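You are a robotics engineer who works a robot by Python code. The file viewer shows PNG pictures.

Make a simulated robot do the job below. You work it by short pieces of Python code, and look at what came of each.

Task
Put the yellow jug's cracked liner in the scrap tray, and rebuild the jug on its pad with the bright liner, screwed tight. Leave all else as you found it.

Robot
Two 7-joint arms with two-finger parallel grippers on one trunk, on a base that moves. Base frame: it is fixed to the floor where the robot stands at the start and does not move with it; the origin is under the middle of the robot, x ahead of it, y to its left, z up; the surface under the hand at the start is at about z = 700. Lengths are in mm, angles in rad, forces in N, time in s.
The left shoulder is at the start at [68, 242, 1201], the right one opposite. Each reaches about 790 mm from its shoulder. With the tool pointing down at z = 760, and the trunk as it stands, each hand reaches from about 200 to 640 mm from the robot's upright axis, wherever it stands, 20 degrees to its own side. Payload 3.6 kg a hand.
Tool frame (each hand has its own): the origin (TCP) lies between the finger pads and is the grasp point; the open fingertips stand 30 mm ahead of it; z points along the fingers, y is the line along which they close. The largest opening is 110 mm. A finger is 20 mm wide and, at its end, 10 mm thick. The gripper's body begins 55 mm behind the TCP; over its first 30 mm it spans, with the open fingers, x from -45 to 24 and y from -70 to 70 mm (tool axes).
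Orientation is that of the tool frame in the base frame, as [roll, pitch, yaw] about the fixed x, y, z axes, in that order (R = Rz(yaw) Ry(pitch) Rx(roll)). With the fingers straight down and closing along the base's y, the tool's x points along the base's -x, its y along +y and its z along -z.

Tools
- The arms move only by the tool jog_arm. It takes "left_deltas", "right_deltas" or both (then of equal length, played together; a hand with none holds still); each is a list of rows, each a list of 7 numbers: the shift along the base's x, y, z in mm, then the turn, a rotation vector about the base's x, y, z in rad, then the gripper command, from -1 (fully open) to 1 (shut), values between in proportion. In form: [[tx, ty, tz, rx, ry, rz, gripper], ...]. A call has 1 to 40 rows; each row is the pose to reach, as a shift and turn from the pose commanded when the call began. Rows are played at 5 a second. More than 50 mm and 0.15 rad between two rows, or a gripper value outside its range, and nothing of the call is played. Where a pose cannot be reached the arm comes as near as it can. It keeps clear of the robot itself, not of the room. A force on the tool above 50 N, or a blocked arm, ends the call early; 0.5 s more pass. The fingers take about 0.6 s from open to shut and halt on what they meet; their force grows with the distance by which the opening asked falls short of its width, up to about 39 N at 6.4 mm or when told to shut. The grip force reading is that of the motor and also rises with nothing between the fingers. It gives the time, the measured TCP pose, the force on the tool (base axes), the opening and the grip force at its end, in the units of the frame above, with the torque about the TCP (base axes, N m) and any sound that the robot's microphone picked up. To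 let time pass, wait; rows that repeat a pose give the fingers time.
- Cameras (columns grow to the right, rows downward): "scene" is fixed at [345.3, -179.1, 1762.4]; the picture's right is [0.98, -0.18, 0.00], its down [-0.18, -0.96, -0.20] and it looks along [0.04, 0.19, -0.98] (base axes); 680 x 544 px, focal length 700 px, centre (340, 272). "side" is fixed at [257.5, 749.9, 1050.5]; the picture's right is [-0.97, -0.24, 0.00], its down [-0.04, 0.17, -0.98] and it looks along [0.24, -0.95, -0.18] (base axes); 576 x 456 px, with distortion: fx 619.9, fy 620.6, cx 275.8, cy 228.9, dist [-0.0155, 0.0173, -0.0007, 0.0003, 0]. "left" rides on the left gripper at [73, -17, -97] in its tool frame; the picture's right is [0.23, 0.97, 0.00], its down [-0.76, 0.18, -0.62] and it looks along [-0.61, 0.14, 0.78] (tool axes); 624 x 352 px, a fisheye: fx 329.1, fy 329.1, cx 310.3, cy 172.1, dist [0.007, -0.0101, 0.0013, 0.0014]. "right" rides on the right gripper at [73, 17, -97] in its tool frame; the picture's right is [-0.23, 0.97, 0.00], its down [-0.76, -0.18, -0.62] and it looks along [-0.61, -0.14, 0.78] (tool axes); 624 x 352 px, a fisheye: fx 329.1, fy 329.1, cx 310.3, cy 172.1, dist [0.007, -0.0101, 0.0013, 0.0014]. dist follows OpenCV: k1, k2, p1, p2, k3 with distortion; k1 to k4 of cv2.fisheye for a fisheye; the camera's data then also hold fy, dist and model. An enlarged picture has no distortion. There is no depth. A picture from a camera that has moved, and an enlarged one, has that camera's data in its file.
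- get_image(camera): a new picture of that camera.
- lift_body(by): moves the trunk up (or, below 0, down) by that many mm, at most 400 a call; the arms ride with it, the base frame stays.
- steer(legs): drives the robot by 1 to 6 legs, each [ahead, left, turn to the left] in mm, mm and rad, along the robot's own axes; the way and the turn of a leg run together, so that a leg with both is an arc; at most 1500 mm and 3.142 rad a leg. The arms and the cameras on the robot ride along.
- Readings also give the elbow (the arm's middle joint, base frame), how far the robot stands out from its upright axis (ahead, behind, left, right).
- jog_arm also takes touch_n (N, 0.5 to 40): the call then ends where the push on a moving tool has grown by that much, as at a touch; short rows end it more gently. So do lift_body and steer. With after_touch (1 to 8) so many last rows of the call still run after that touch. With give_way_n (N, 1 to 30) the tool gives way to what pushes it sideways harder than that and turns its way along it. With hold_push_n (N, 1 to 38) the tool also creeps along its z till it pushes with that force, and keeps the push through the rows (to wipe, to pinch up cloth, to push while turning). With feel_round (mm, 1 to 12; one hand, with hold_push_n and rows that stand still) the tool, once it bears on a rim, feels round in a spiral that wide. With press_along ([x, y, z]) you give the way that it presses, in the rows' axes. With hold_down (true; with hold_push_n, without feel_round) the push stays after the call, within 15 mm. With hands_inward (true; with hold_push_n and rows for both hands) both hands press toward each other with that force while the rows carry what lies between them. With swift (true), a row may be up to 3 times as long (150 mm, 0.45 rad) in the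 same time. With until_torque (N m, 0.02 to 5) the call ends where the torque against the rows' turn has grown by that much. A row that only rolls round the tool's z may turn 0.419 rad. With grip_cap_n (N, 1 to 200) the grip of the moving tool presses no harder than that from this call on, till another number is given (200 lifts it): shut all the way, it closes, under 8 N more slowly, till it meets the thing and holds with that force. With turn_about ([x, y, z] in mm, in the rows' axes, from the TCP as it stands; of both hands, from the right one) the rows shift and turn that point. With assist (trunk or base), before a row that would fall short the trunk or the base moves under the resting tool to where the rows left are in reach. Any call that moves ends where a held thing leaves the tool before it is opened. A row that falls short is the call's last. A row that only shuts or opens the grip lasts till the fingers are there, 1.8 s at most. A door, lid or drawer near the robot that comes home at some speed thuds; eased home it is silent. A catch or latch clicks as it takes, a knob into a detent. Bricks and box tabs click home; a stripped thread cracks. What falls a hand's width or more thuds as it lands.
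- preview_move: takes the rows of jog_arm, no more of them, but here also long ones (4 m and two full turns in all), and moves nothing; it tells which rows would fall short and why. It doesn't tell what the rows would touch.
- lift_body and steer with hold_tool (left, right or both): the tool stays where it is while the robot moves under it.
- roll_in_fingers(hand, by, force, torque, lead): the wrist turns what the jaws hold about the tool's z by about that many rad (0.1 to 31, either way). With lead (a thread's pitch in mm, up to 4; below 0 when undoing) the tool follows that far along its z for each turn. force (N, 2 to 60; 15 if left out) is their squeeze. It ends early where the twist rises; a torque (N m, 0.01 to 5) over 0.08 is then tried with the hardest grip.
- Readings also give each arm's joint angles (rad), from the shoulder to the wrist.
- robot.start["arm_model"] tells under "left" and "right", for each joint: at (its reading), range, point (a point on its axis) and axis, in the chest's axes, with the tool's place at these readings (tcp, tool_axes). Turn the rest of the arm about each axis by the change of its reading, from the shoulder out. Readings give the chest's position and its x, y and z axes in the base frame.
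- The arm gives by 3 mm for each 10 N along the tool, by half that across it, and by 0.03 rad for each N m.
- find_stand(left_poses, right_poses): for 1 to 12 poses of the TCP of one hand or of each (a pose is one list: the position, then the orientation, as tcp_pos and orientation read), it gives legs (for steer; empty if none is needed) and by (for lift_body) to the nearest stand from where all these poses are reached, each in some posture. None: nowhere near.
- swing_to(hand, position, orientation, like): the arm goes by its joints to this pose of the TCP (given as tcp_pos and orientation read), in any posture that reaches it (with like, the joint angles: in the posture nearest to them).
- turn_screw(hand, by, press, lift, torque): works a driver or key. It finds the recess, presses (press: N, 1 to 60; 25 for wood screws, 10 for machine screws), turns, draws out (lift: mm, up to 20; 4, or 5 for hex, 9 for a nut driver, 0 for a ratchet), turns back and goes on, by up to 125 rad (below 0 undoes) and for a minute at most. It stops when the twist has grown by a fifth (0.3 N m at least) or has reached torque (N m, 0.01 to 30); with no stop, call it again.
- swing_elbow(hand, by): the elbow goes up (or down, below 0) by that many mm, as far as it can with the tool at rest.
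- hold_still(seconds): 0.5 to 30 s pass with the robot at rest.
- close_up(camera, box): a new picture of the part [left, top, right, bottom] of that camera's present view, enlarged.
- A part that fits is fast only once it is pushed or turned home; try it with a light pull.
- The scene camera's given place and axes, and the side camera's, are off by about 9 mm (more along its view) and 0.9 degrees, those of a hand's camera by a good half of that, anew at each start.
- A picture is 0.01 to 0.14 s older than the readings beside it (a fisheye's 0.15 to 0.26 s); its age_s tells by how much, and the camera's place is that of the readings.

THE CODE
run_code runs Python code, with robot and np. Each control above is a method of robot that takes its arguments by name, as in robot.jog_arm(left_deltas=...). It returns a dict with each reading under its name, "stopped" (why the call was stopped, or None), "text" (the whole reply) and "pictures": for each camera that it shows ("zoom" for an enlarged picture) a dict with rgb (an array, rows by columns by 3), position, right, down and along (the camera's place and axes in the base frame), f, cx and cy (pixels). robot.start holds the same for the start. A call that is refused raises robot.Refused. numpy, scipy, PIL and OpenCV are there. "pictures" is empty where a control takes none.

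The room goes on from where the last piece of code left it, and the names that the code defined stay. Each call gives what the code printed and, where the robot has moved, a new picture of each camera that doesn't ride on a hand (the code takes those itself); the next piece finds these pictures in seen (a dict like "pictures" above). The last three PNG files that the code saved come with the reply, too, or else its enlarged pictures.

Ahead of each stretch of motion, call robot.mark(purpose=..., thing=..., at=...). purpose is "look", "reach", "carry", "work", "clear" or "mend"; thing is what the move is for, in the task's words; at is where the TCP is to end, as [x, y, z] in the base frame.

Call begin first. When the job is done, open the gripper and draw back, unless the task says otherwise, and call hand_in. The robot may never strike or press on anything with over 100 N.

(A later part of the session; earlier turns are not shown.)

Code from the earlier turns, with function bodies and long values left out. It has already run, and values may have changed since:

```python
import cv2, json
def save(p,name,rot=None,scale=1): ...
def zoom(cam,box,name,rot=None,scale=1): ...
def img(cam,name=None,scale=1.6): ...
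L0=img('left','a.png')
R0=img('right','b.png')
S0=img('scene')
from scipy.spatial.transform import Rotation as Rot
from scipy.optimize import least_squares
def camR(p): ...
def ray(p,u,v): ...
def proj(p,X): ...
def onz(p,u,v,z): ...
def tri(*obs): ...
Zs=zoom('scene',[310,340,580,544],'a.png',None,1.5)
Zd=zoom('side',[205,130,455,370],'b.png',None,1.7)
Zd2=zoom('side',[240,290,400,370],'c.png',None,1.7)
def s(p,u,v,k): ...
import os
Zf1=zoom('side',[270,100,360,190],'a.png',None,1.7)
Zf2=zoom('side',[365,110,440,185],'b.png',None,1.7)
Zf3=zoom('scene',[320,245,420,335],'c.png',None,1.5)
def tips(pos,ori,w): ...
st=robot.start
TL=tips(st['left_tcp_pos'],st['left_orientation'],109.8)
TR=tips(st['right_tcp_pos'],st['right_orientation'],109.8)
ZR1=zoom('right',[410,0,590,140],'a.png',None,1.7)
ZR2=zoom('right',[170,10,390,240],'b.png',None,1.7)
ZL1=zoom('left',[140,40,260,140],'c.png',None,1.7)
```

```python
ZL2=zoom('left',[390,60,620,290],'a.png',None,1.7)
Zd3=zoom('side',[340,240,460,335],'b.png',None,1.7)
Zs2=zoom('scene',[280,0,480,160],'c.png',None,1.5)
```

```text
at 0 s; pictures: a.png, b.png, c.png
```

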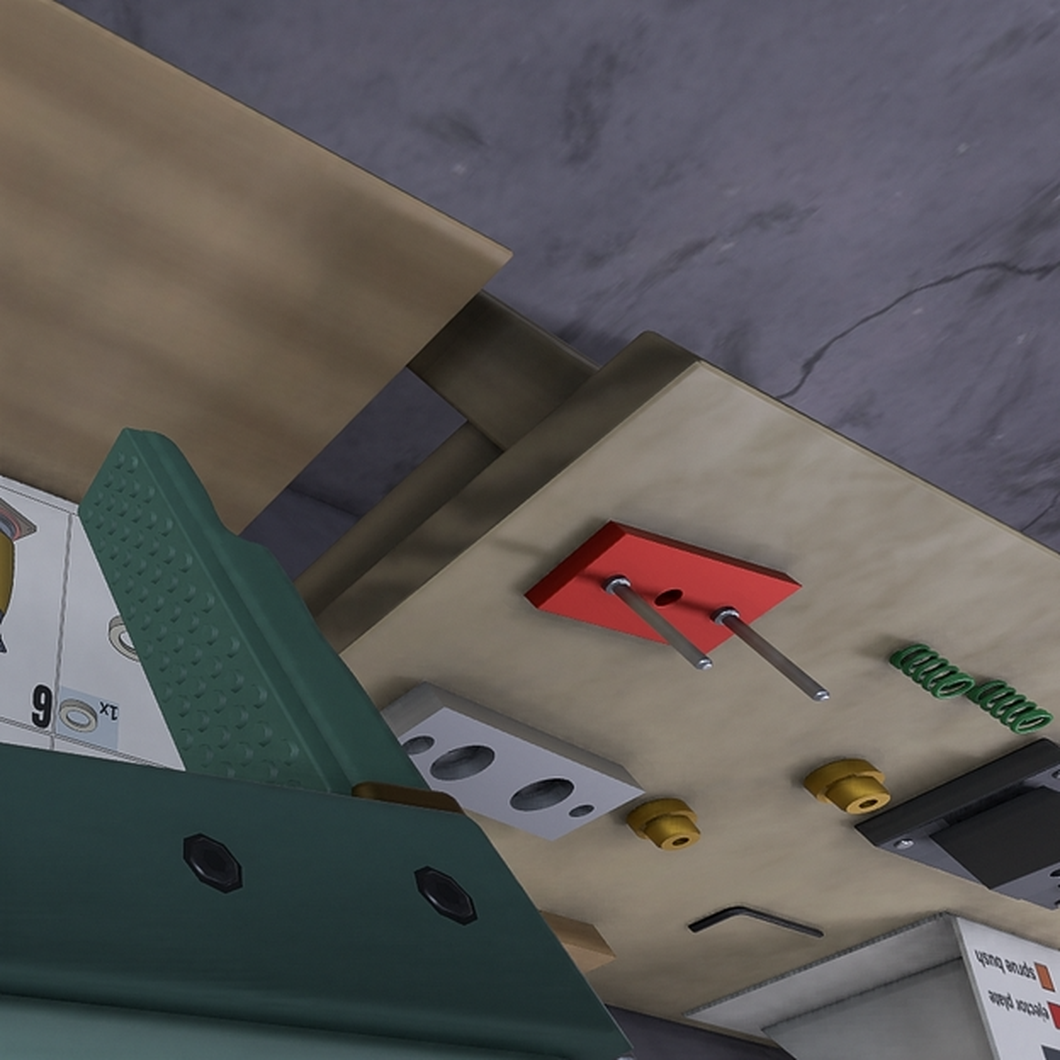

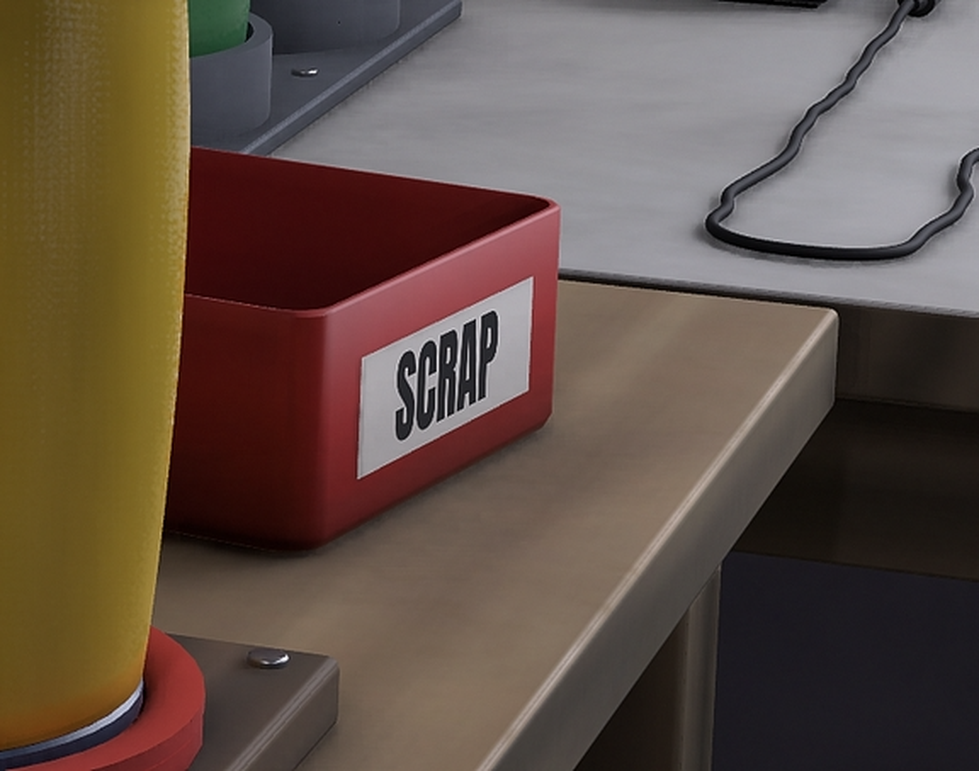

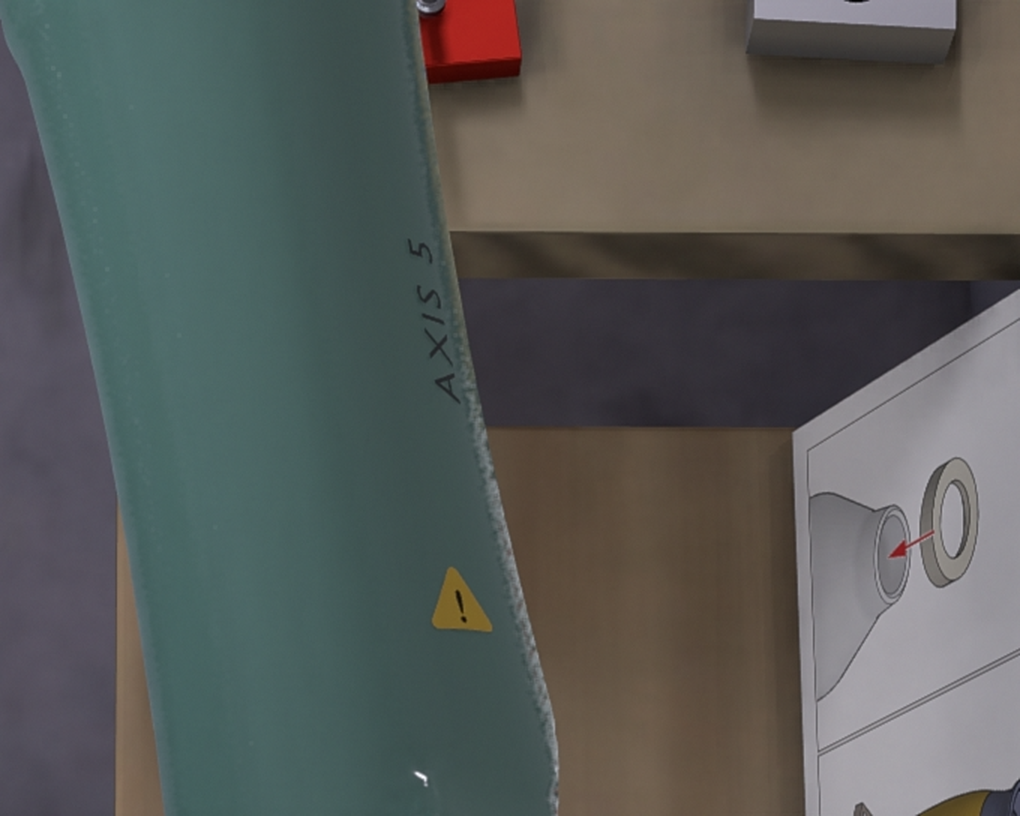

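```python
CORR={c:np.zeros(6) for c in ['scene','side','left','right']}
def fix(p,cam,c=None):
    c=CORR[cam] if c is None else c
    R=camR(p); q=dict(p)
    q['position']=np.array(p['position'],float)+R@c[:3]
    R2=R@Rot.from_rotvec(c[3:]).as_matrix()
    q['right'],q['down'],q['along']=R2[:,0],R2[:,1],R2[:,2]
    return q
def O(cam,p,u,v,k,sig=1.0): return (cam,p,(u+.5)/k-.5,(v+.5)/k-.5,sig)
sc=lambda p,u,v,sig=1:O('scene',p,u,v,1.5,sig)
sd=lambda p,u,v,sig=1:O('side',p,u,v,1.7,sig)
rc=lambda p,u,v,sig=1:O('right',p,u,v,1.7,sig)
lc=lambda p,u,v,sig=1:O('left',p,u,v,1.7,sig)
FREE={
'S1':[sc(Zs,90,182),sd(Zd2,653,498),rc(ZR1,710,415)],
'S2':[sc(Zs,464,180),sd(Zd2,126,414),lc(ZL1,562,462)],
'S3':[sc(Zs,91,572),sd(Zd2,813,331),sd(Zd3,268,657),rc(ZR1,233,445)],
'S4':[sc(Zs,476,569),rc(ZR1,133,848)],
'l1':[sd(Zd3,361,357),rc(ZR2,807,197)],'l2':[sd(Zd3,358,478),rc(ZR2,801,163)],
'l3':[sd(Zd3,533,277),rc(ZR2,398,140)],'l4':[sd(Zd3,528,391),rc(ZR2,417,110)],
'c1':[sc(Zs,509,72),lc(ZL1,791,628),sd(Zd,188,703,3)],'c2':[sc(Zs,518,47),lc(ZL1,828,675)],
'tc':[sd(Zd3,836,312,2),O('right',R0,184,14,1.6,4)],
'rp':[sc(Zs2,521,59,2),lc(ZL2,538,608,2)],'gb':[sc(Zs2,753,19,2),lc(ZL2,447,706,2)],
'sp':[sc(Zs,356,73,2),O('left',L0,161,275,1.6,5)],
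}
KNOWN=[(TL[(-1,-1,0)],sd(Zf1,472,643)),(TL[(-1,1,0)],sd(Zf1,597,647)),(TL[(1,-1,10)],sd(Zf1,305,713,2)),(TL[(1,1,10)],sd(Zf1,452,716,2)),
(TR[(1,-1,10)],sd(Zf2,401,663)),(TR[(1,1,10)],sd(Zf2,521,666)),(TR[(-1,1,0)],sd(Zf2,551,617)),
(TL[(-1,1,10)],sc(Zf3,384,702,3)),(TL[(-1,-1,10)],sc(Zf3,548,674,3)),
(TR[(1,1,0)],rc(ZR1,150,714,2)),(TR[(1,-1,0)],rc(ZR1,144,840,2)),(TR[(-1,1,0)],rc(ZR2,246,608,2)),(TR[(-1,-1,0)],rc(ZR2,313,742,2)),
(TL[(-1,1,0)],lc(ZL1,582,577,2)),(TL[(-1,-1,0)],lc(ZL1,580,858,2)),(TL[(1,1,0)],lc(ZL2,125,428,2)),(TL[(1,-1,0)],lc(ZL2,78,510,2))]
cams=['scene','side','left','right']
def BA(verbose=True,extra=None):
    names=list(FREE)
    x0=np.concatenate([CORR[c] for c in cams]+[tri(*[(fix(o[1],o[0]),o[2],o[3]) for o in FREE[n]])[0] for n in names])
    def res(x,lab=None):
        C={c:x[6*i:6*i+6] for i,c in enumerate(cams)}
        P={n:x[24+3*i:27+3*i] for i,n in enumerate(names)}
        r=[]
        def one(X,o,nm):
            q=fix(o[1],o[0],C[o[0]]); oo,d=ray(q,o[2],o[3]); v=X-oo; dist=np.linalg.norm(v)
            e=v-d*(v@d); sg=o[4]*np.hypot(0.15,0.0005*dist)
            r.extend(e/sg)
            if lab is not None: lab.append((nm,o[0],round(float(np.linalg.norm(e)),2)))
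        for n in names:
            for o in FREE[n]: one(P[n],o,n)
        for X,o in KNOWN: one(X,o,'K')
        for c in cams:
            k=1 if c in('scene','side') else .55
            r.extend(C[c][:3]/(np.array([5,5,8])*k)); r.extend(C[c][3:]/(0.0105*k))
        zs=[P[n][2] for n in['S1','S2','S3','S4']]; r.extend((np.array(zs)-np.mean(zs))/0.1)
        r.extend((P['S1']+P['S4']-P['S2']-P['S3'])/0.1)
        r.append((np.linalg.norm(P['S1']-P['S4'])-np.linalg.norm(P['S2']-P['S3']))/0.1)
        r.append((P['l1'][2]-P['l3'][2])/.2); r.append((P['l2'][2]-P['l4'][2])/.2)
        if extra: r.extend(extra(P,C))
        return np.array(r)
    so=least_squares(res,x0,loss='soft_l1',x_scale=np.concatenate([[1,1,1,.002,.002,.002]]*4+[np.ones(3*len(names))]))
    lab=[];res(so.x,lab)
    for i,c in enumerate(cams): CORR[c]=so.x[6*i:6*i+6]
    P={n:so.x[24+3*i:27+3*i] for i,n in enumerate(names)}
    if verbose:
        print(lab)
        for c in cams: print(c,CORR[c][:3],np.degrees(CORR[c][3:]))
        for n in P: print(n,P[n])
    return P
P=BA()
padc=np.mean([P[n] for n in['S1','S2','S3','S4']],0); print('pad',padc)
def T(*os_): return tri(*[(fix(o[1],o[0]),o[2],o[3]) for o in os_])
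def Z(o,z): return onz(fix(o[1],o[0]),o[2],o[3],z)
print('liner top',T(sc(Zs,872,560),sd(Zd,217,228)))
print('jug top',T(sc(Zs,359,395),sd(Zd,463,87)))
```

```text
[('S1', 'scene', 0.31), ('S1', 'side', 0.13), ('S1', 'right', 0.06), ('S2', 'scene', 0.11), ('S2', 'side', 0.33), ('S2', 'left', 0.09), ('S3', 'scene', 0.1), ('S3', 'side', 0.2), ('S3', 'side', 0.09), ('S3', 'right', 0.15), ('S4', 'scene', 0.15), ('S4', 'right', 0.09), ('l1', 'side', 0.2), ('l1', 'right', 0.02), ('l2', 'side', 0.26), ('l2', 'right', 0.01), ('l3', 'side', 0.34), ('l3', 'right', 0.03), ('l4', 'side', 0.33), ('l4', 'right', 0.01), ('c1', 'scene', 0.13), ('c1', 'left', 0.05), ('c1', 'side', 0.62), ('c2', 'scene', 0.17), ('c2', 'left', 0.04), ('tc', 'side', 0.42), ('tc', 'right', 0.22), ('rp', 'scene', 0.19), ('rp', 'left', 0.06), ('gb', 'scene', 0.07), ('gb', 'left', 0.02), ('sp', 'scene', 0.21), ('sp', 'left', 0.25), ('K', 'side', 0.09), ('K', 'side', 0.34), ('K', 'side', 0.38), ('K', 'side', 0.3), ('K', 'side', 0.67), ('K', 'side', 0.27), ('K', 'side', 0.2), ('K', 'scene', 0.54), ('K', 'scene', 0.44), ('K', 'right', 0.82), ('K', 'right', 0.88), ('K', 'right', 0.34), ('K', 'right', 0.69), ('K', 'left', 0.46), ('K', 'left', 0.47), ('K', 'left', 0.65), ('K', 'left', 0.51)]
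scene [-0.57 12.14 23.72] [ 0.02  1.81 -0.14]
side [-4.01 -1.68  2.32] [ 0.64 -0.06 -0.19]
left [-3.77 -3.28 -1.82] [ 0.02 -0.14 -0.18]
right [-6.14 -0.48  3.76] [ 0.05 -0.3   0.1 ]
S1 [ 375.71 -138.61  717.47]
S2 [ 516.96 -164.16  717.47]
S3 [ 350.15 -279.91  717.47]
S4 [ 491.38 -305.47  717.47]
l1 [ 342.96 -427.25  745.29]
l2 [ 342.77 -426.73  715.64]
l3 [ 307.51 -519.63  745.28]
l4 [ 307.42 -519.81  715.62]
c1 [ 545.11 -126.36  705.03]
c2 [ 549.22 -117.91  712.05]
tc [ 229.52 -684.91  700.35]
rp [538.61 363.57 809.54]
gb [604.89 360.66 817.16]
sp [ 445.3  -135.92  998.38]
pad [ 433.55 -222.04  717.47]
liner top (array([ 582.68, -302.22,  913.37]), [1.0, 1.0])
jug top (array([ 430.66, -221.62,  997.83]), [2.0, 2.0])
at 0 s; pictures: none, as the robot has not moved
```

```python
def sil(o,c):
    oo,d=ray(fix(o[1],o[0]),o[2],o[3]); c=np.array(c[:2])
    t=((c-oo[:2])@d[:2])/(d[:2]@d[:2]); X=oo+t*d
    n=np.array([-d[1],d[0]]);n/=np.linalg.norm(n)
    return round(float((X[:2]-c)@n),1),round(float(X[2]),1)
J=padc[:2]
print('jug')
for a,b in [((356,87),(571,89)),((366,125),(556,130)),((352,213),(569,216)),((328,300),(590,300)),((320,400),(597,400)),((321,500),(592,500)),((329,615),(581,618)),((306,622),(603,625))]:
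    print(sil(sd(Zd,*a),J),sil(sd(Zd,*b),J))
print('fine',sil(sd(Zf1,259,485),J),sil(sd(Zf1,839,490),J),sil(sd(Zf1,297,600),J),sil(sd(Zf1,797,620),J))
print('foot',sil(sd(Zd2,246,335),J),sil(sd(Zd2,721,345),J),sil(sd(Zd2,202,345),J),sil(sd(Zd2,765,365),J))
Lc=np.array([582.7,-302.2])
for a,b in [((176,229),(259,229)),((172,255),(261,258)),((124,340),(309,345)),((126,540),(311,540))]:
    print('liner',sil(sd(Zd,*a),Lc),sil(sd(Zd,*b),Lc))
print('tray rim',[Z(rc(ZR2,*q),760) for q in [(282,160),(905,235),(742,985),(322,945)]])
print(T(sd(Zd3,328,312),rc(ZR2,895,238)),T(sd(Zd3,558,204),rc(ZR2,290,162)))
print('handle',[Z(sc(Zs,*q),z) for q,z in [((312,800),930),((398,800),930),((305,590),975),((414,590),975),((285,695),800)]])
print('jug rim',[Z(sc(Zs,*q),996) for q in [(160,395),(557,395),(359,594)]])
print('jug hole',[Z(sc(Zs,*q),955) for q in [(281,388),(424,388),(352,314),(352,463)]])
print('card',[Z(O('scene',S0,*q,1),z) for q,z in [((446,347),703),((435,84),703),((572,347),700),((618,325),930)]])
print('table',[Z(O('scene',S0,*q,1),700) for q in [(302,540),(303,110),(400,84),(598,540),(585,335)]])
Zl=zoom('side',[205,185,295,325],'a.png',None,2)
Zl2=zoom('side',[222,188,267,224],'b.png',None,1.7)
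Zs3=zoom('scene',[370,395,440,465],'c.png',None,1.5)
```

```text
jug
(51.7, 997.8) (-53.3, 997.6)
(46.6, 979.2) (-46.5, 977.5)
(53.3, 935.6) (-53.9, 935.3)
(65.0, 891.9) (-65.2, 893.8)
(68.8, 840.9) (-70.0, 843.5)
(68.1, 788.9) (-68.9, 792.0)
(63.8, 728.0) (-65.0, 729.9)
(75.6, 724.5) (-76.1, 727.1)
fine (52.3, 998.5) (-53.7, 998.4) (45.2, 977.4) (-46.7, 974.6)
foot (63.8, 727.3) (-64.0, 728.0) (75.7, 724.7) (-75.8, 723.3)
liner (23.6, 913.2) (-22.3, 913.0)
liner (25.9, 898.7) (-23.4, 896.8)
liner (53.1, 851.3) (-50.2, 847.8)
liner (53.4, 736.1) (-51.6, 734.9)
tray rim [array([ 302.66, -543.41,  760.  ]), array([ 352.58, -406.44,  760.  ]), array([ 600.39, -498.18,  760.  ]), array([ 546.29, -637.51,  760.  ])]
(array([ 351.03, -408.93,  760.92]), [1.3, 1.3]) (array([ 303.02, -541.96,  759.41]), [0.6, 0.6])
handle [array([ 400.01, -334.75,  930.  ]), array([ 424.56, -339.47,  930.  ]), array([ 405.88, -271.98,  975.  ]), array([ 435.72, -277.64,  975.  ]), array([ 406.79, -323.96,  800.  ])]
jug rim [array([ 375.24, -211.98,  996.  ]), array([ 482.48, -232.08,  996.  ]), array([ 418.31, -273.36,  996.  ])]
jug hole [array([ 411.77, -217.92,  955.  ]), array([ 452.55, -225.56,  955.  ]), array([ 436.22, -201.15,  955.  ]), array([ 427.77, -242.33,  955.  ])]
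card [array([ 547.52, -126.5 ,  703.  ]), array([619.6 , 287.43, 703.  ]), array([ 734.29, -160.51,  700.  ]), array([ 707.62, -151.02,  930.  ])]
table [array([ 291.26, -353.56,  700.  ]), array([404.19, 280.68, 700.  ]), array([564.85, 298.28, 700.  ]), array([ 703.04, -432.65,  700.  ]), array([ 758.15, -146.61,  700.  ])]
at 0 s; pictures: a.png, b.png, c.png
```

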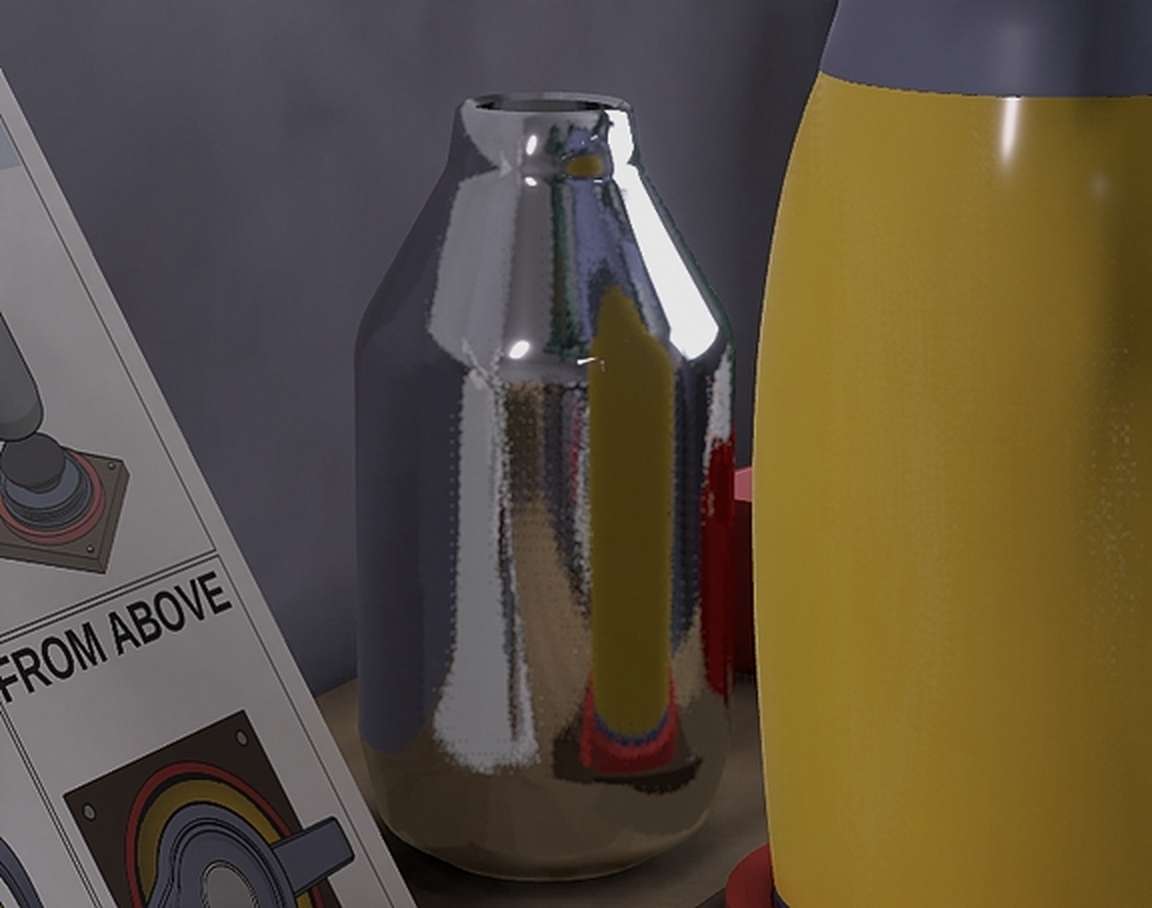

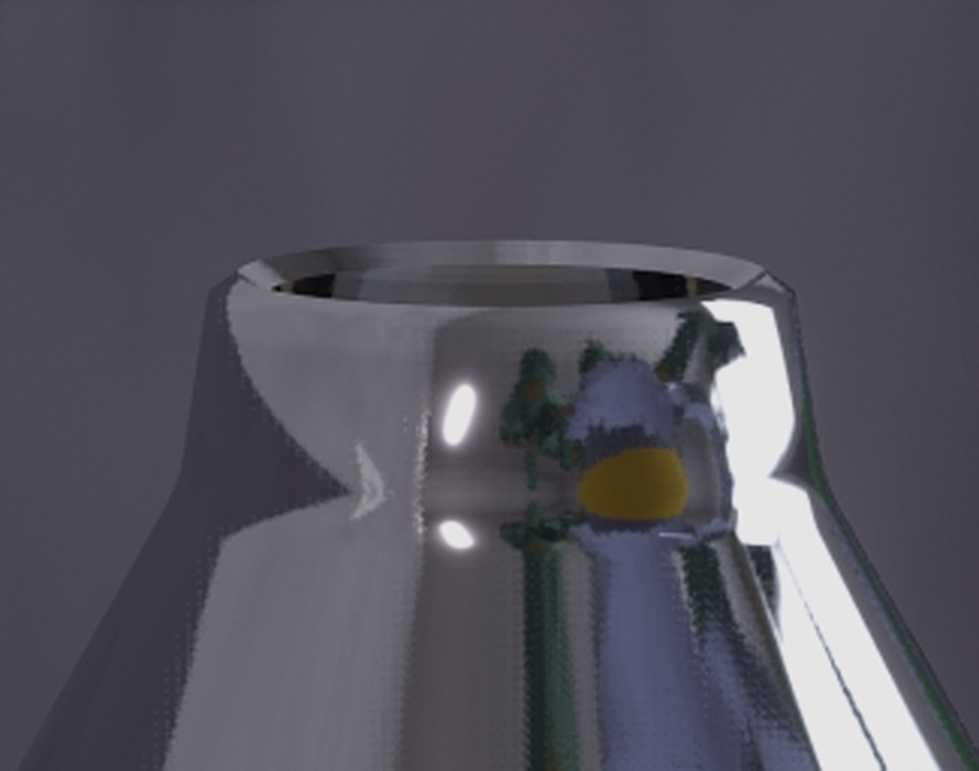

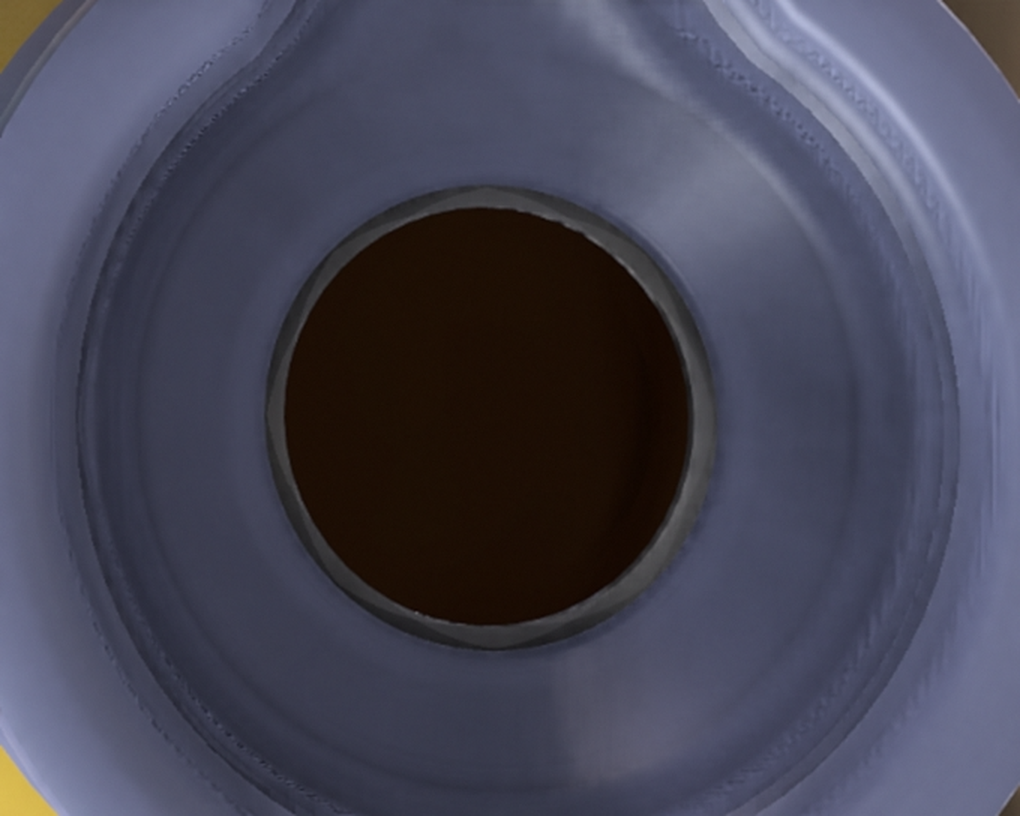

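```python
from scipy.ndimage import map_coordinates, gaussian_filter
Zs4=zoom('scene',[335,342,475,495],'a.png',None,1.5)
def trace(p,cam,c,z,r0,r1,angs,chan=None,n=121):
    q=fix(p,cam); im=gaussian_filter(p['rgb'].astype(float),(0.7,0.7,0)); out=[]
    rs=np.linspace(r0,r1,n)
    for a in angs:
        X=np.stack([c[0]+rs*np.cos(a),c[1]+rs*np.sin(a),np.full(n,z)],1)
        uv=proj(q,X)
        v=np.stack([map_coordinates(im[:,:,k],[uv[:,1],uv[:,0]],order=1) for k in range(3)],1)
        f=chan(v) if chan else None
        g=np.abs(np.gradient(f)) if chan else np.linalg.norm(np.gradient(v,axis=0),axis=1)
        i=np.argmax(g); out.append(X[i])
    return np.array(out)
def circ(X):
    so=least_squares(lambda x:np.hypot(X[:,0]-x[0],X[:,1]-x[1])-x[2],[X[:,0].mean(),X[:,1].mean(),40],loss='soft_l1',f_scale=.3)
    return so.x,so.fun
angs=np.radians(np.arange(125,395,10))
X=trace(Zs4,'scene',(430,-221),996,48,62,angs,lambda v:v[:,2]-v[:,0])
print(circ(X))
print(np.c_[np.degrees(angs),np.hypot(X[:,0]-433.5,X[:,1]+222)].T)
X=trace(Zs3,'scene',(432,-221.7),950,16,20,np.radians(np.arange(0,360,15)));print('liner hole',circ(X)[0])
for z in (724,):
    X=trace(Zs4,'scene',J,z,72,80,np.radians(np.arange(150,200,5)),lambda v:v[:,0]-v[:,1]);print(np.hypot(X[:,0]-J[0],X[:,1]-J[1]))
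ZL3=zoom('left',[0,0,130,215],'b.png',None,1.6)
ZR3=zoom('right',[540,110,624,300],'c.png',None,1.6)
```

```text
(array([ 429.47, -220.02,   54.27]), array([-0.62,  0.  ,  0.43,  0.65,  0.66,  0.58,  0.29, -0.11, -0.73, -0.88, -0.69, -0.51, -0.47, -0.09,  0.15,  0.  ,  0.06,  0.44,  0.44,  0.4 ,  0.21,
        0.23, -0.02, -0.05, -0.22, -0.4 , -0.6 ]))
[[125.   135.   145.   155.   165.   175.   185.   195.   205.   215.   225.   235.   245.   255.   265.   275.   285.   295.   305.   315.   325.   335.
  345.   355.   365.   375.   385.  ]
 [ 57.64  58.56  59.15  59.41  59.34  59.04  58.41  57.57  56.4   55.62  55.11  54.55  53.83  53.43  52.91  52.06  51.47  51.29  50.83  50.45  50.06  50.01
   49.84  50.03  50.22  50.51  50.91]]
liner hole [ 432.54 -221.98   19.29]
[75.87 75.93 75.93 75.87 76.27 75.8  75.93 76.   75.87 75.87]
at 0 s; pictures: a.png, b.png, c.png
```

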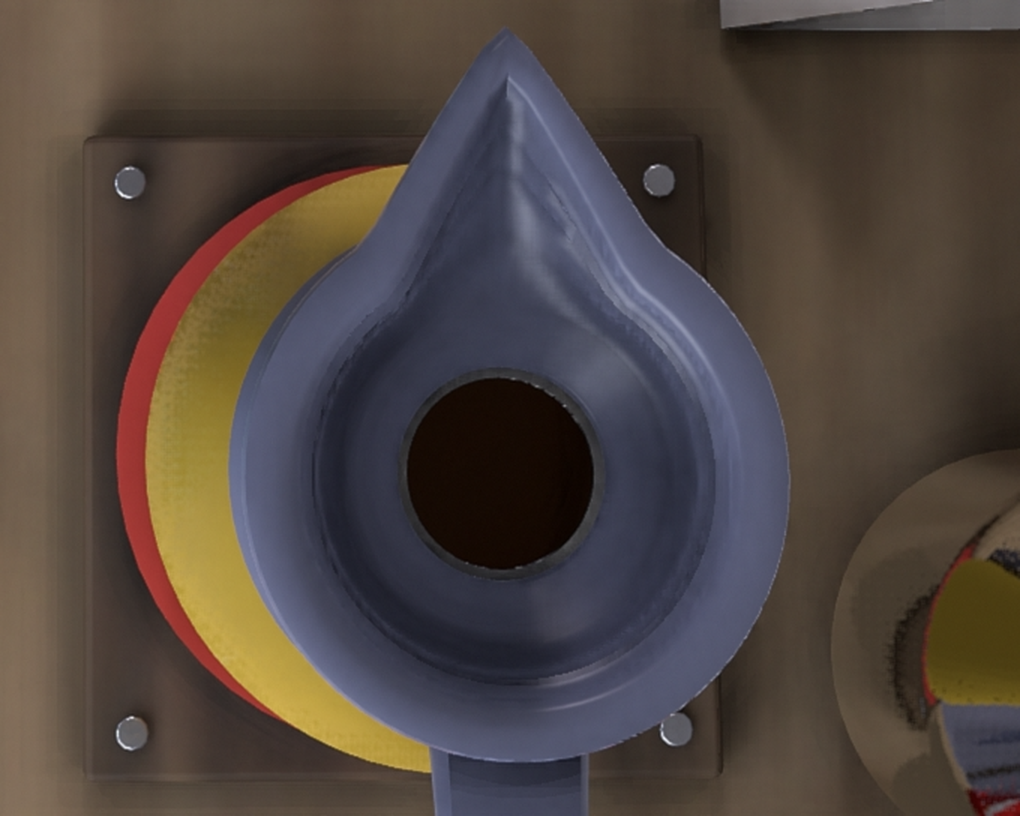

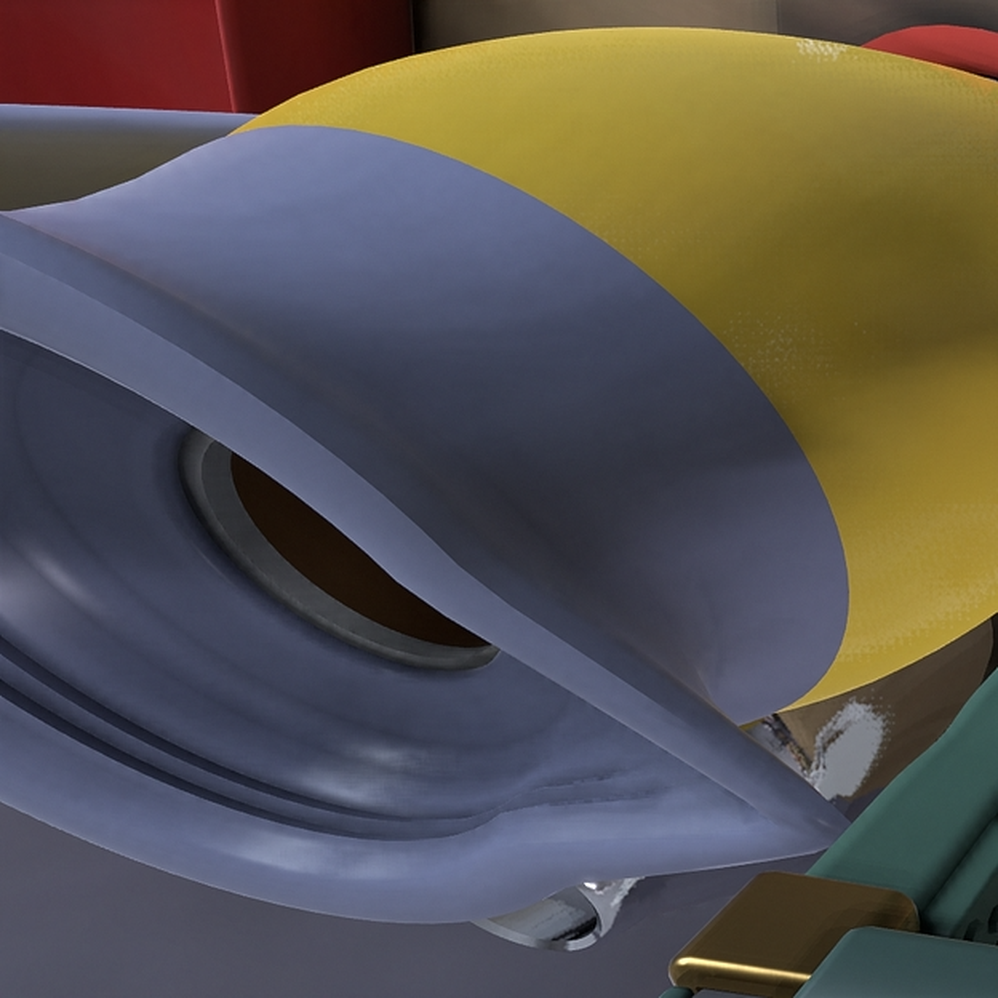

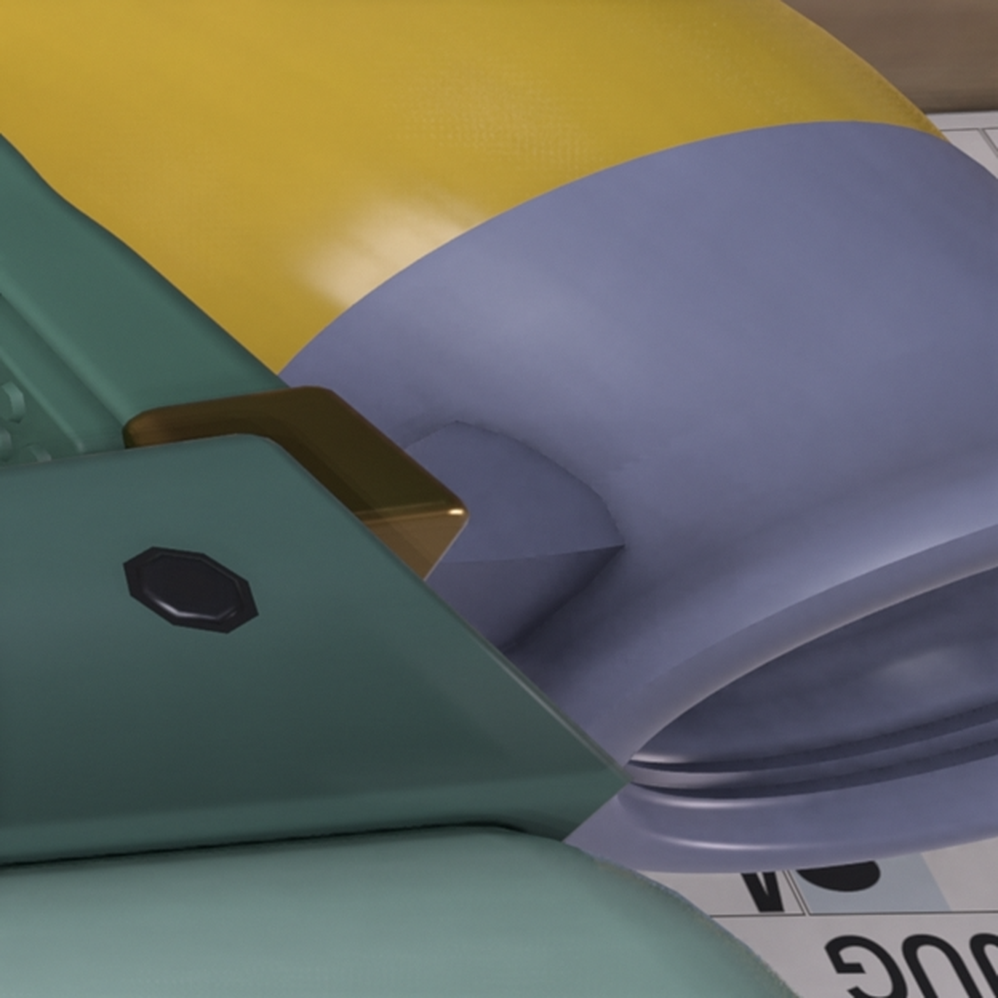

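```python
def ori(yaw): return [np.pi,0,float(yaw)]
jy=np.radians(82.3)
print('left all',robot.find_stand(left_poses=[[432,-222,996]+ori(np.pi/2-0.13),[432,-222,1250]+ori(np.pi/2-.13)])['text'])
print('right all',robot.find_stand(right_poses=[[432,-222,996]+ori(np.pi/2-0.13),[432,-222,1250]+ori(np.pi/2-.13),[583,-302,925]+ori(np.pi),[583,-302,1000]+ori(np.pi),[450,-520,925]+ori(np.pi),[450,30,970]+ori(np.pi/2)])['text'])
print('both',robot.find_stand(left_poses=[[432,-222,996]+ori(np.pi/2-0.13),[432,-222,1250]+ori(np.pi/2-.13)],right_poses=[[432,-222,975]+ori(np.pi),[583,-302,925]+ori(np.pi),[583,-302,1000]+ori(np.pi),[450,-520,925]+ori(np.pi),[380,-360,731]+ori(np.pi)])['text'])
print(robot.preview_move(left_deltas=[[0,0,60,0,0,0,-1],[21,-188,60,0,0,0,-1],[21,-188,-14,0,0,0,-1],[21,-188,240,0,0,0,-1]])['text'])
print(robot.preview_move(right_deltas=[[0,0,70,0,0,0,-1],[114,222,70,0,0,0,-1],[114,222,6,0,0,0,-1],[114,222,260,0,0,0,-1]])['text'])
AM=robot.start['arm_model']
def fk(hand,q,chest=None):
    m=AM[hand]; R=np.eye(3); t=np.zeros(3); pts=[]
    for i in range(7):
        a=np.array(m['axis'][i]);a=a/np.linalg.norm(a); p=np.array(m['point'][i])
        pts.append(R@p+t)
        Ri=Rot.from_rotvec(a*(q[i]-m['at'][i])).as_matrix()
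        t=t+R@(p-Ri@p); R=R@Ri
    X=R@np.array(m['tcp'])+t; A=R@np.array(m['tool_axes']).T; pts=np.array(pts)
    if chest is not None:
        cp,cA=chest; X=cp+cA@X; A=cA@A; pts=cp+pts@cA.T
    return X,A,pts
def chest_of(r): return np.array(r['chest position']),np.array(r['chest axes']).T
for h in['left','right']: print(fk(h,st[h+'_joint angles'],chest_of(st))[:2])
```

```text
left all legs: [[150.0, -150.0, 0.0]]
by: 0.0
right all legs: [[150.0, 0.0, 0.0]]
by: 100.0
both legs: [[150.0, -75.0, 0.0]]
by: 100.0
left hand would fall short: row 2, 3, 4 (row 2: joint 2 at its end (1 is at the shoulder); short by 39.0 mm and 0.0 rad; no clear posture reaches the last pose from here; it does with the base 71.0 mm ahead and -71.0 to the left; it does with the tool turned by [-0.524, 0.0, 0.0] rad about the base axes; with assist the robot looks for a place from which the rows are in reach)
right hand would fall short: row 1 (row 1: joint 7 at its end (1 is at the shoulder); short by 59.0 mm and 0.0 rad; another posture of the arm reaches the last pose; with assist the robot looks for a place from which the rows are in reach)
(array([ 409.07,  -33.04, 1010.71]), array([[-1., -0., -0.],
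       [-0.,  1., -0.],
       [ 0., -0., -1.]]))
(array([ 317.23, -444.35,  990.94]), array([[-1., -0.,  0.],
       [-0.,  1., -0.],
       [-0., -0., -1.]]))
at 0 s; pictures: scene, side
```

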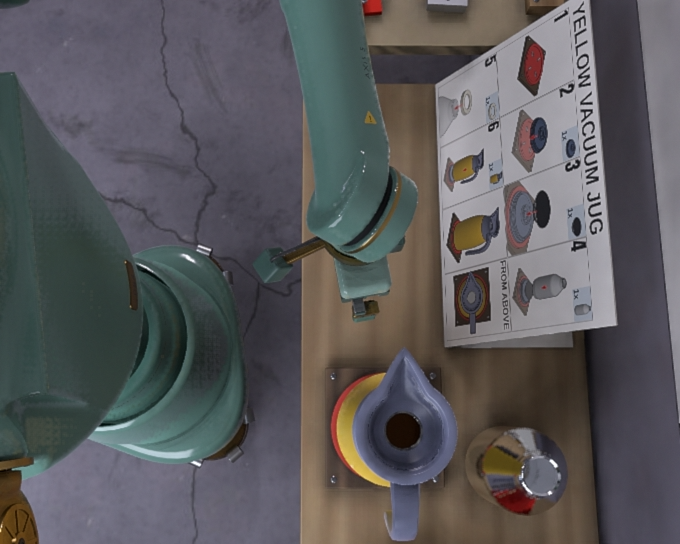

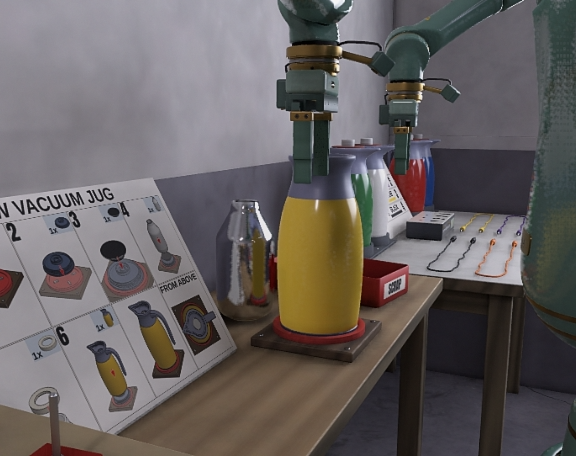

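```python
def Rdown(yaw): return Rot.from_euler('xyz',[np.pi,0,yaw]).as_matrix()
def ik(hand,X,A,q0,chest,w=0.5):
    lo,hi=np.array(AM[hand]['range']).T; q0=np.clip(np.array(q0,float),lo+1e-3,hi-1e-3)
    def r(q):
        x,a,_=fk(hand,q,chest)
        return np.concatenate([x-X,200*Rot.from_matrix(a@A.T).as_rotvec(),w*(q-q0)*np.array([1,1,1,1,1,1,.05])])
    so=least_squares(r,q0,bounds=(lo,hi)); return so.x,np.linalg.norm(so.fun[:6])
def follow(hand,poses,q0,chest,n=8,show=True):
    q=np.array(q0); X0,A0,_=fk(hand,q,chest); y0=poses[0][3]
    out=[]
    for Pp in poses[1:]:
        X1=np.array(Pp[:3],float); y1=Pp[3]; m=max(n,int(abs(y1-y0)/0.3))
        for t in np.linspace(0,1,m+1)[1:]:
            q,e=ik(hand,X0+(X1-X0)*t,Rdown(y0+(y1-y0)*t),q,chest)
        if show: print(hand,np.array(Pp),q,'err %.1f'%e,'elbow',fk(hand,q,chest)[2][3].round())
        X0,y0=X1,y1; out.append(q)
    return out
cp,cA=chest_of(st)
for dx,dy,dz in [(50,-180,0),(50,-180,80)]:
    ch=(cp+[dx,dy,dz],cA); print(dx,dy,dz)
    follow('left',[[0,0,0,np.pi],[432,-222,1080,np.radians(-98)],[432,-222,990,np.radians(-98)],[432,-222,990,np.radians(200)],[432,-222,1245,np.radians(200)],[450,50,1245,np.radians(200)]],st['left_joint angles'],ch)
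    follow('right',[[0,0,0,np.pi],[400,-450,1040,2.2],[432,-222,975,1.6],[400,-362,731,1.6],[432,-222,960,1.6],[432,-222,1040,1.6],[450,-520,925,1.6],[583,-302,925,1.6],[583,-302,990,1.6]],st['right_joint angles'],ch)
```

```text
50 -180 0
left [ 432.   -222.   1080.     -1.71] [ 1.91  0.11 -1.56  1.75  2.39 -1.91 -2.6 ] err 0.0 elbow [ 423.   67. 1265.]
left [ 432.   -222.    990.     -1.71] [ 1.71  0.11 -1.64  1.78  2.13 -1.81 -2.62] err 0.0 elbow [ 430.   67. 1201.]
left [ 432.   -222.    990.      3.49] [ 1.71  0.11 -1.65  1.78  2.13 -1.81  2.58] err 0.0 elbow [ 430.   67. 1202.]
left [ 432.   -222.   1245.      3.49] [ 2.21  0.07 -1.41  1.48  2.86 -2.23  2.65] err 2.2 elbow [ 388.   55. 1358.]
left [ 450.     50.   1245.      3.49] [ 2.68  0.81 -2.04  1.9   2.86 -1.98  1.95] err 12.7 elbow [ 258.  270. 1386.]
right [ 400.  -450.  1040.     2.2] [-0.37  2.32  0.4   2.35 -1.52  1.15 -1.5 ] err 0.0 elbow [ 246. -642. 1382.]
right [ 432.  -222.   975.     1.6] [-1.15  2.57  1.17  2.18 -1.87  1.24 -0.39] err 57.4 elbow [ 385. -570. 1268.]
right [ 400.  -362.   731.     1.6] [-1.15  2.57  0.35  2.13 -2.24  0.48  0.  ] err 98.8 elbow [ 381. -584. 1250.]
right [ 432.  -222.   960.     1.6] [-1.15  2.57  1.13  2.18 -1.88  1.19 -0.37] err 61.3 elbow [ 385. -570. 1266.]
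right [ 432.  -222.  1040.     1.6] [-1.15  2.57  1.37  2.15 -1.84  1.49 -0.5 ] err 46.1 elbow [ 384. -568. 1273.]
right [ 450.  -520.   925.     1.6] [-1.15  1.95  0.93  2.07 -2.06  1.42 -1.14] err 0.0 elbow [ 254. -703. 1223.]
right [ 583.  -302.   925.     1.6] [-1.15  2.57  0.96  1.74 -1.7   1.07 -0.82] err 59.2 elbow [ 385. -572. 1262.]
right [ 583.  -302.   990.     1.6] [-1.15  2.57  1.13  1.7  -1.75  1.34 -0.93] err 41.0 elbow [ 385. -570. 1266.]
50 -180 80
left [ 432.   -222.   1080.     -1.71] [ 1.73  0.11 -1.63  1.78  2.16 -1.82 -2.62] err 0.0 elbow [ 430.   67. 1288.]
left [ 432.   -222.    990.     -1.71] [ 1.54  0.1  -1.72  1.72  1.91 -1.72 -2.68] err 0.0 elbow [ 425.   64. 1225.]
left [ 432.   -222.    990.      3.49] [ 1.54  0.1  -1.72  1.72  1.91 -1.72  2.52] err 0.0 elbow [ 425.   64. 1226.]
left [ 432.   -222.   1245.      3.49] [ 2.1   0.1  -1.51  1.65  2.64 -2.01  2.58] err 0.0 elbow [ 404.   64. 1404.]
left [ 450.     50.   1245.      3.49] [ 2.17  0.93 -1.61  2.03  2.73 -2.17  2.24] err 0.0 elbow [ 305.  293. 1374.]
right [ 400.  -450.  1040.     2.2] [-0.65  2.34  0.39  2.34 -1.77  0.98 -1.27] err 0.0 elbow [ 294. -639. 1422.]
right [ 432.  -222.   975.     1.6] [-1.15  2.57  0.93  2.19 -1.93  0.94 -0.27] err 83.9 elbow [ 385. -573. 1341.]
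right [ 400.  -362.   731.     1.6] [-1.15  2.57  0.26  2.1  -2.34  0.34  0.12] err 167.2 elbow [ 379. -586. 1328.]
right [ 432.  -222.   960.     1.6] [-1.15  2.57  0.89  2.19 -1.95  0.89 -0.25] err 90.4 elbow [ 385. -573. 1340.]
right [ 432.  -222.  1040.     1.6] [-1.15  2.57  1.13  2.18 -1.88  1.19 -0.37] err 61.3 elbow [ 385. -570. 1346.]
right [ 450.  -520.   925.     1.6] [-1.15  2.15  0.6   1.95 -1.97  0.98 -0.92] err 0.0 elbow [ 301. -674. 1310.]
right [ 583.  -302.   925.     1.6] [-1.15  2.57  0.76  1.79 -1.69  0.76 -0.69] err 94.7 elbow [ 384. -576. 1337.]
right [ 583.  -302.   990.     1.6] [-1.15  2.57  0.92  1.75 -1.7   1.   -0.8 ] err 64.8 elbow [ 385. -573. 1341.]
at 0 s; pictures: none, as the robot has not moved
```

```python
rng=np.random.default_rng(0)
ch=(cp+[50,-180,70],cA)
def margin(hand,q):
    lo,hi=np.array(AM[hand]['range']).T; return np.minimum(q-lo,hi-q)
def sols(hand,X,yaw,ch,n=30):
    lo,hi=np.array(AM[hand]['range']).T; out=[]
    for i in range(n):
        q,e=ik(hand,np.array(X,float),Rdown(yaw),rng.uniform(lo,hi),ch,w=0.2)
        if e<1: out.append(q)
    out.sort(key=lambda q:-margin(hand,q)[:6].min())
    return out
for q in sols('right',[432,-222,975],1.6,ch,40)[:20]: print(q,margin('right',q).min().round(2),fk('right',q,ch)[2][3].round())
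```

```text
[ 1.62  0.35 -1.83  1.94 -2.23  1.6  -0.45] 0.58 [ 418. -502. 1237.]
[ 1.65  0.34 -1.86  1.94 -2.19  1.55 -0.43] 0.58 [ 419. -500. 1246.]
[ 1.47  0.37 -1.67  1.94  1.86 -1.79 -2.6 ] 0.41 [ 409. -509. 1198.]
[ 1.02  0.31 -1.18  1.94  1.93 -2.45 -2.4 ] 0.41 [ 360. -491. 1086.]
[ 2.04  0.12 -2.3   1.94 -1.7   0.97 -0.22] 0.27 [ 417. -438. 1357.]
[ 2.07  0.1  -2.32  1.94 -1.66  0.93 -0.22] 0.24 [ 416. -432. 1363.]
[ 0.85  0.22 -0.99  1.94  2.66  2.86 -1.63] 0.0 [ 332. -467. 1047.]
[ 0.85  0.22 -0.99  1.94  2.65  2.86 -1.64] 0.0 [ 332. -467. 1047.]
[ 1.14  0.35 -1.31  1.94 -2.86  2.25 -0.94] 0.0 [ 377. -502. 1115.]
[ 0.9   0.25 -1.05  1.94  2.86  2.7  -1.44] 0.0 [ 341. -475. 1059.]
at 0 s; pictures: none, as the robot has not moved
```

```python
def brief(r,hands=('left','right')):
    print('t',r.get('time_s'),'stopped:',r.get('stopped'))
    for h in hands:
        if h+'_tcp_pos' in r:
            print(' ',h,r[h+'_tcp_pos'],r[h+'_orientation'],'F',r[h+'_ft_force'],'T',r[h+'_ft_torque'],'w',r[h+'_width'],'g',r[h+'_finger_force'],'q',np.array(r[h+'_joint angles']))
    known=('stopped','text','time_s','pictures')
    for k in r:
        if k not in known and not k.startswith(('left_','right_','chest','stands','trunk','robot x')): print('  ',k,r[k])
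    global last; last=r
robot.mark(purpose='reach',thing="yellow jug's body",at=[432,-222,990])
r=robot.lift_body(by=80); brief(r); print(r['chest position'],r['chest axes'],r['stands out'])
```

```text
t 1.5 stopped: None
  left [410.3, -32.3, 1090.1] [3.139, -0.004, -3.14] F [0.2, -0.6, 0.5] T [-0.02, 0.02, 0.01] w 109.8 g 0.1 q [ 1.9   0.09 -1.86  1.62  2.27 -1.55  1.92]
  right [319.7, -444.9, 1070.2] [3.138, -0.006, 3.14] F [0.1, 0.7, 0.0] T [0.02, 0.02, 0.03] w 109.8 g 0.0 q [-0.03  2.06 -0.32  2.14 -1.64  1.14 -3.01]
[28.2, -0.3, 1283.5] [[0.9971, 0.0, -0.0756], [0.0, 1.0, 0.0003], [0.0756, -0.0003, 0.9971]] [467.0, 270.0, 306.0, 596.0]
at 2 s; pictures: scene, side
```

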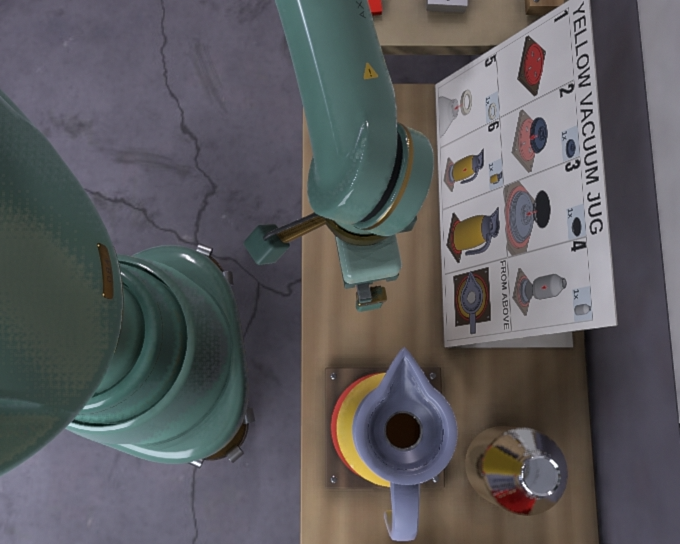

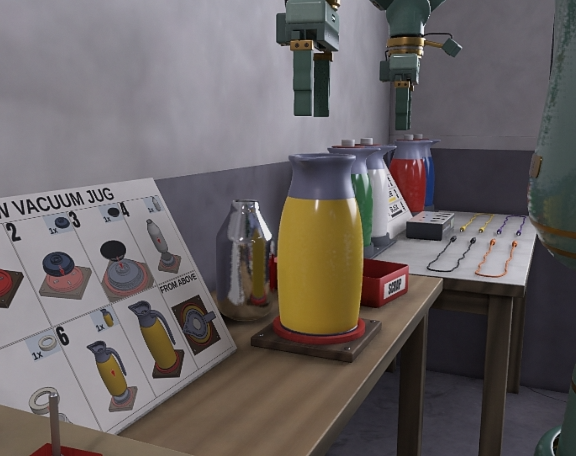

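```python
st1=last
L1=img('left'); R1=img('right','a.png')
Zd4=zoom('side',[270,135,375,210],'b.png',None,1.7)
Zf4=zoom('side',[270,50,360,140],'c.png',None,1.7)
Zfoot0=robot.close_up(camera='side',box=[265,305,375,355])['pictures']['zoom']
ZR4=robot.close_up(camera='right',box=[400,0,624,260])['pictures']['zoom']
Zf5=robot.close_up(camera='scene',box=[320,235,420,325])['pictures']['zoom']
```

```text
at 2 s; pictures: a.png, b.png, c.png
```

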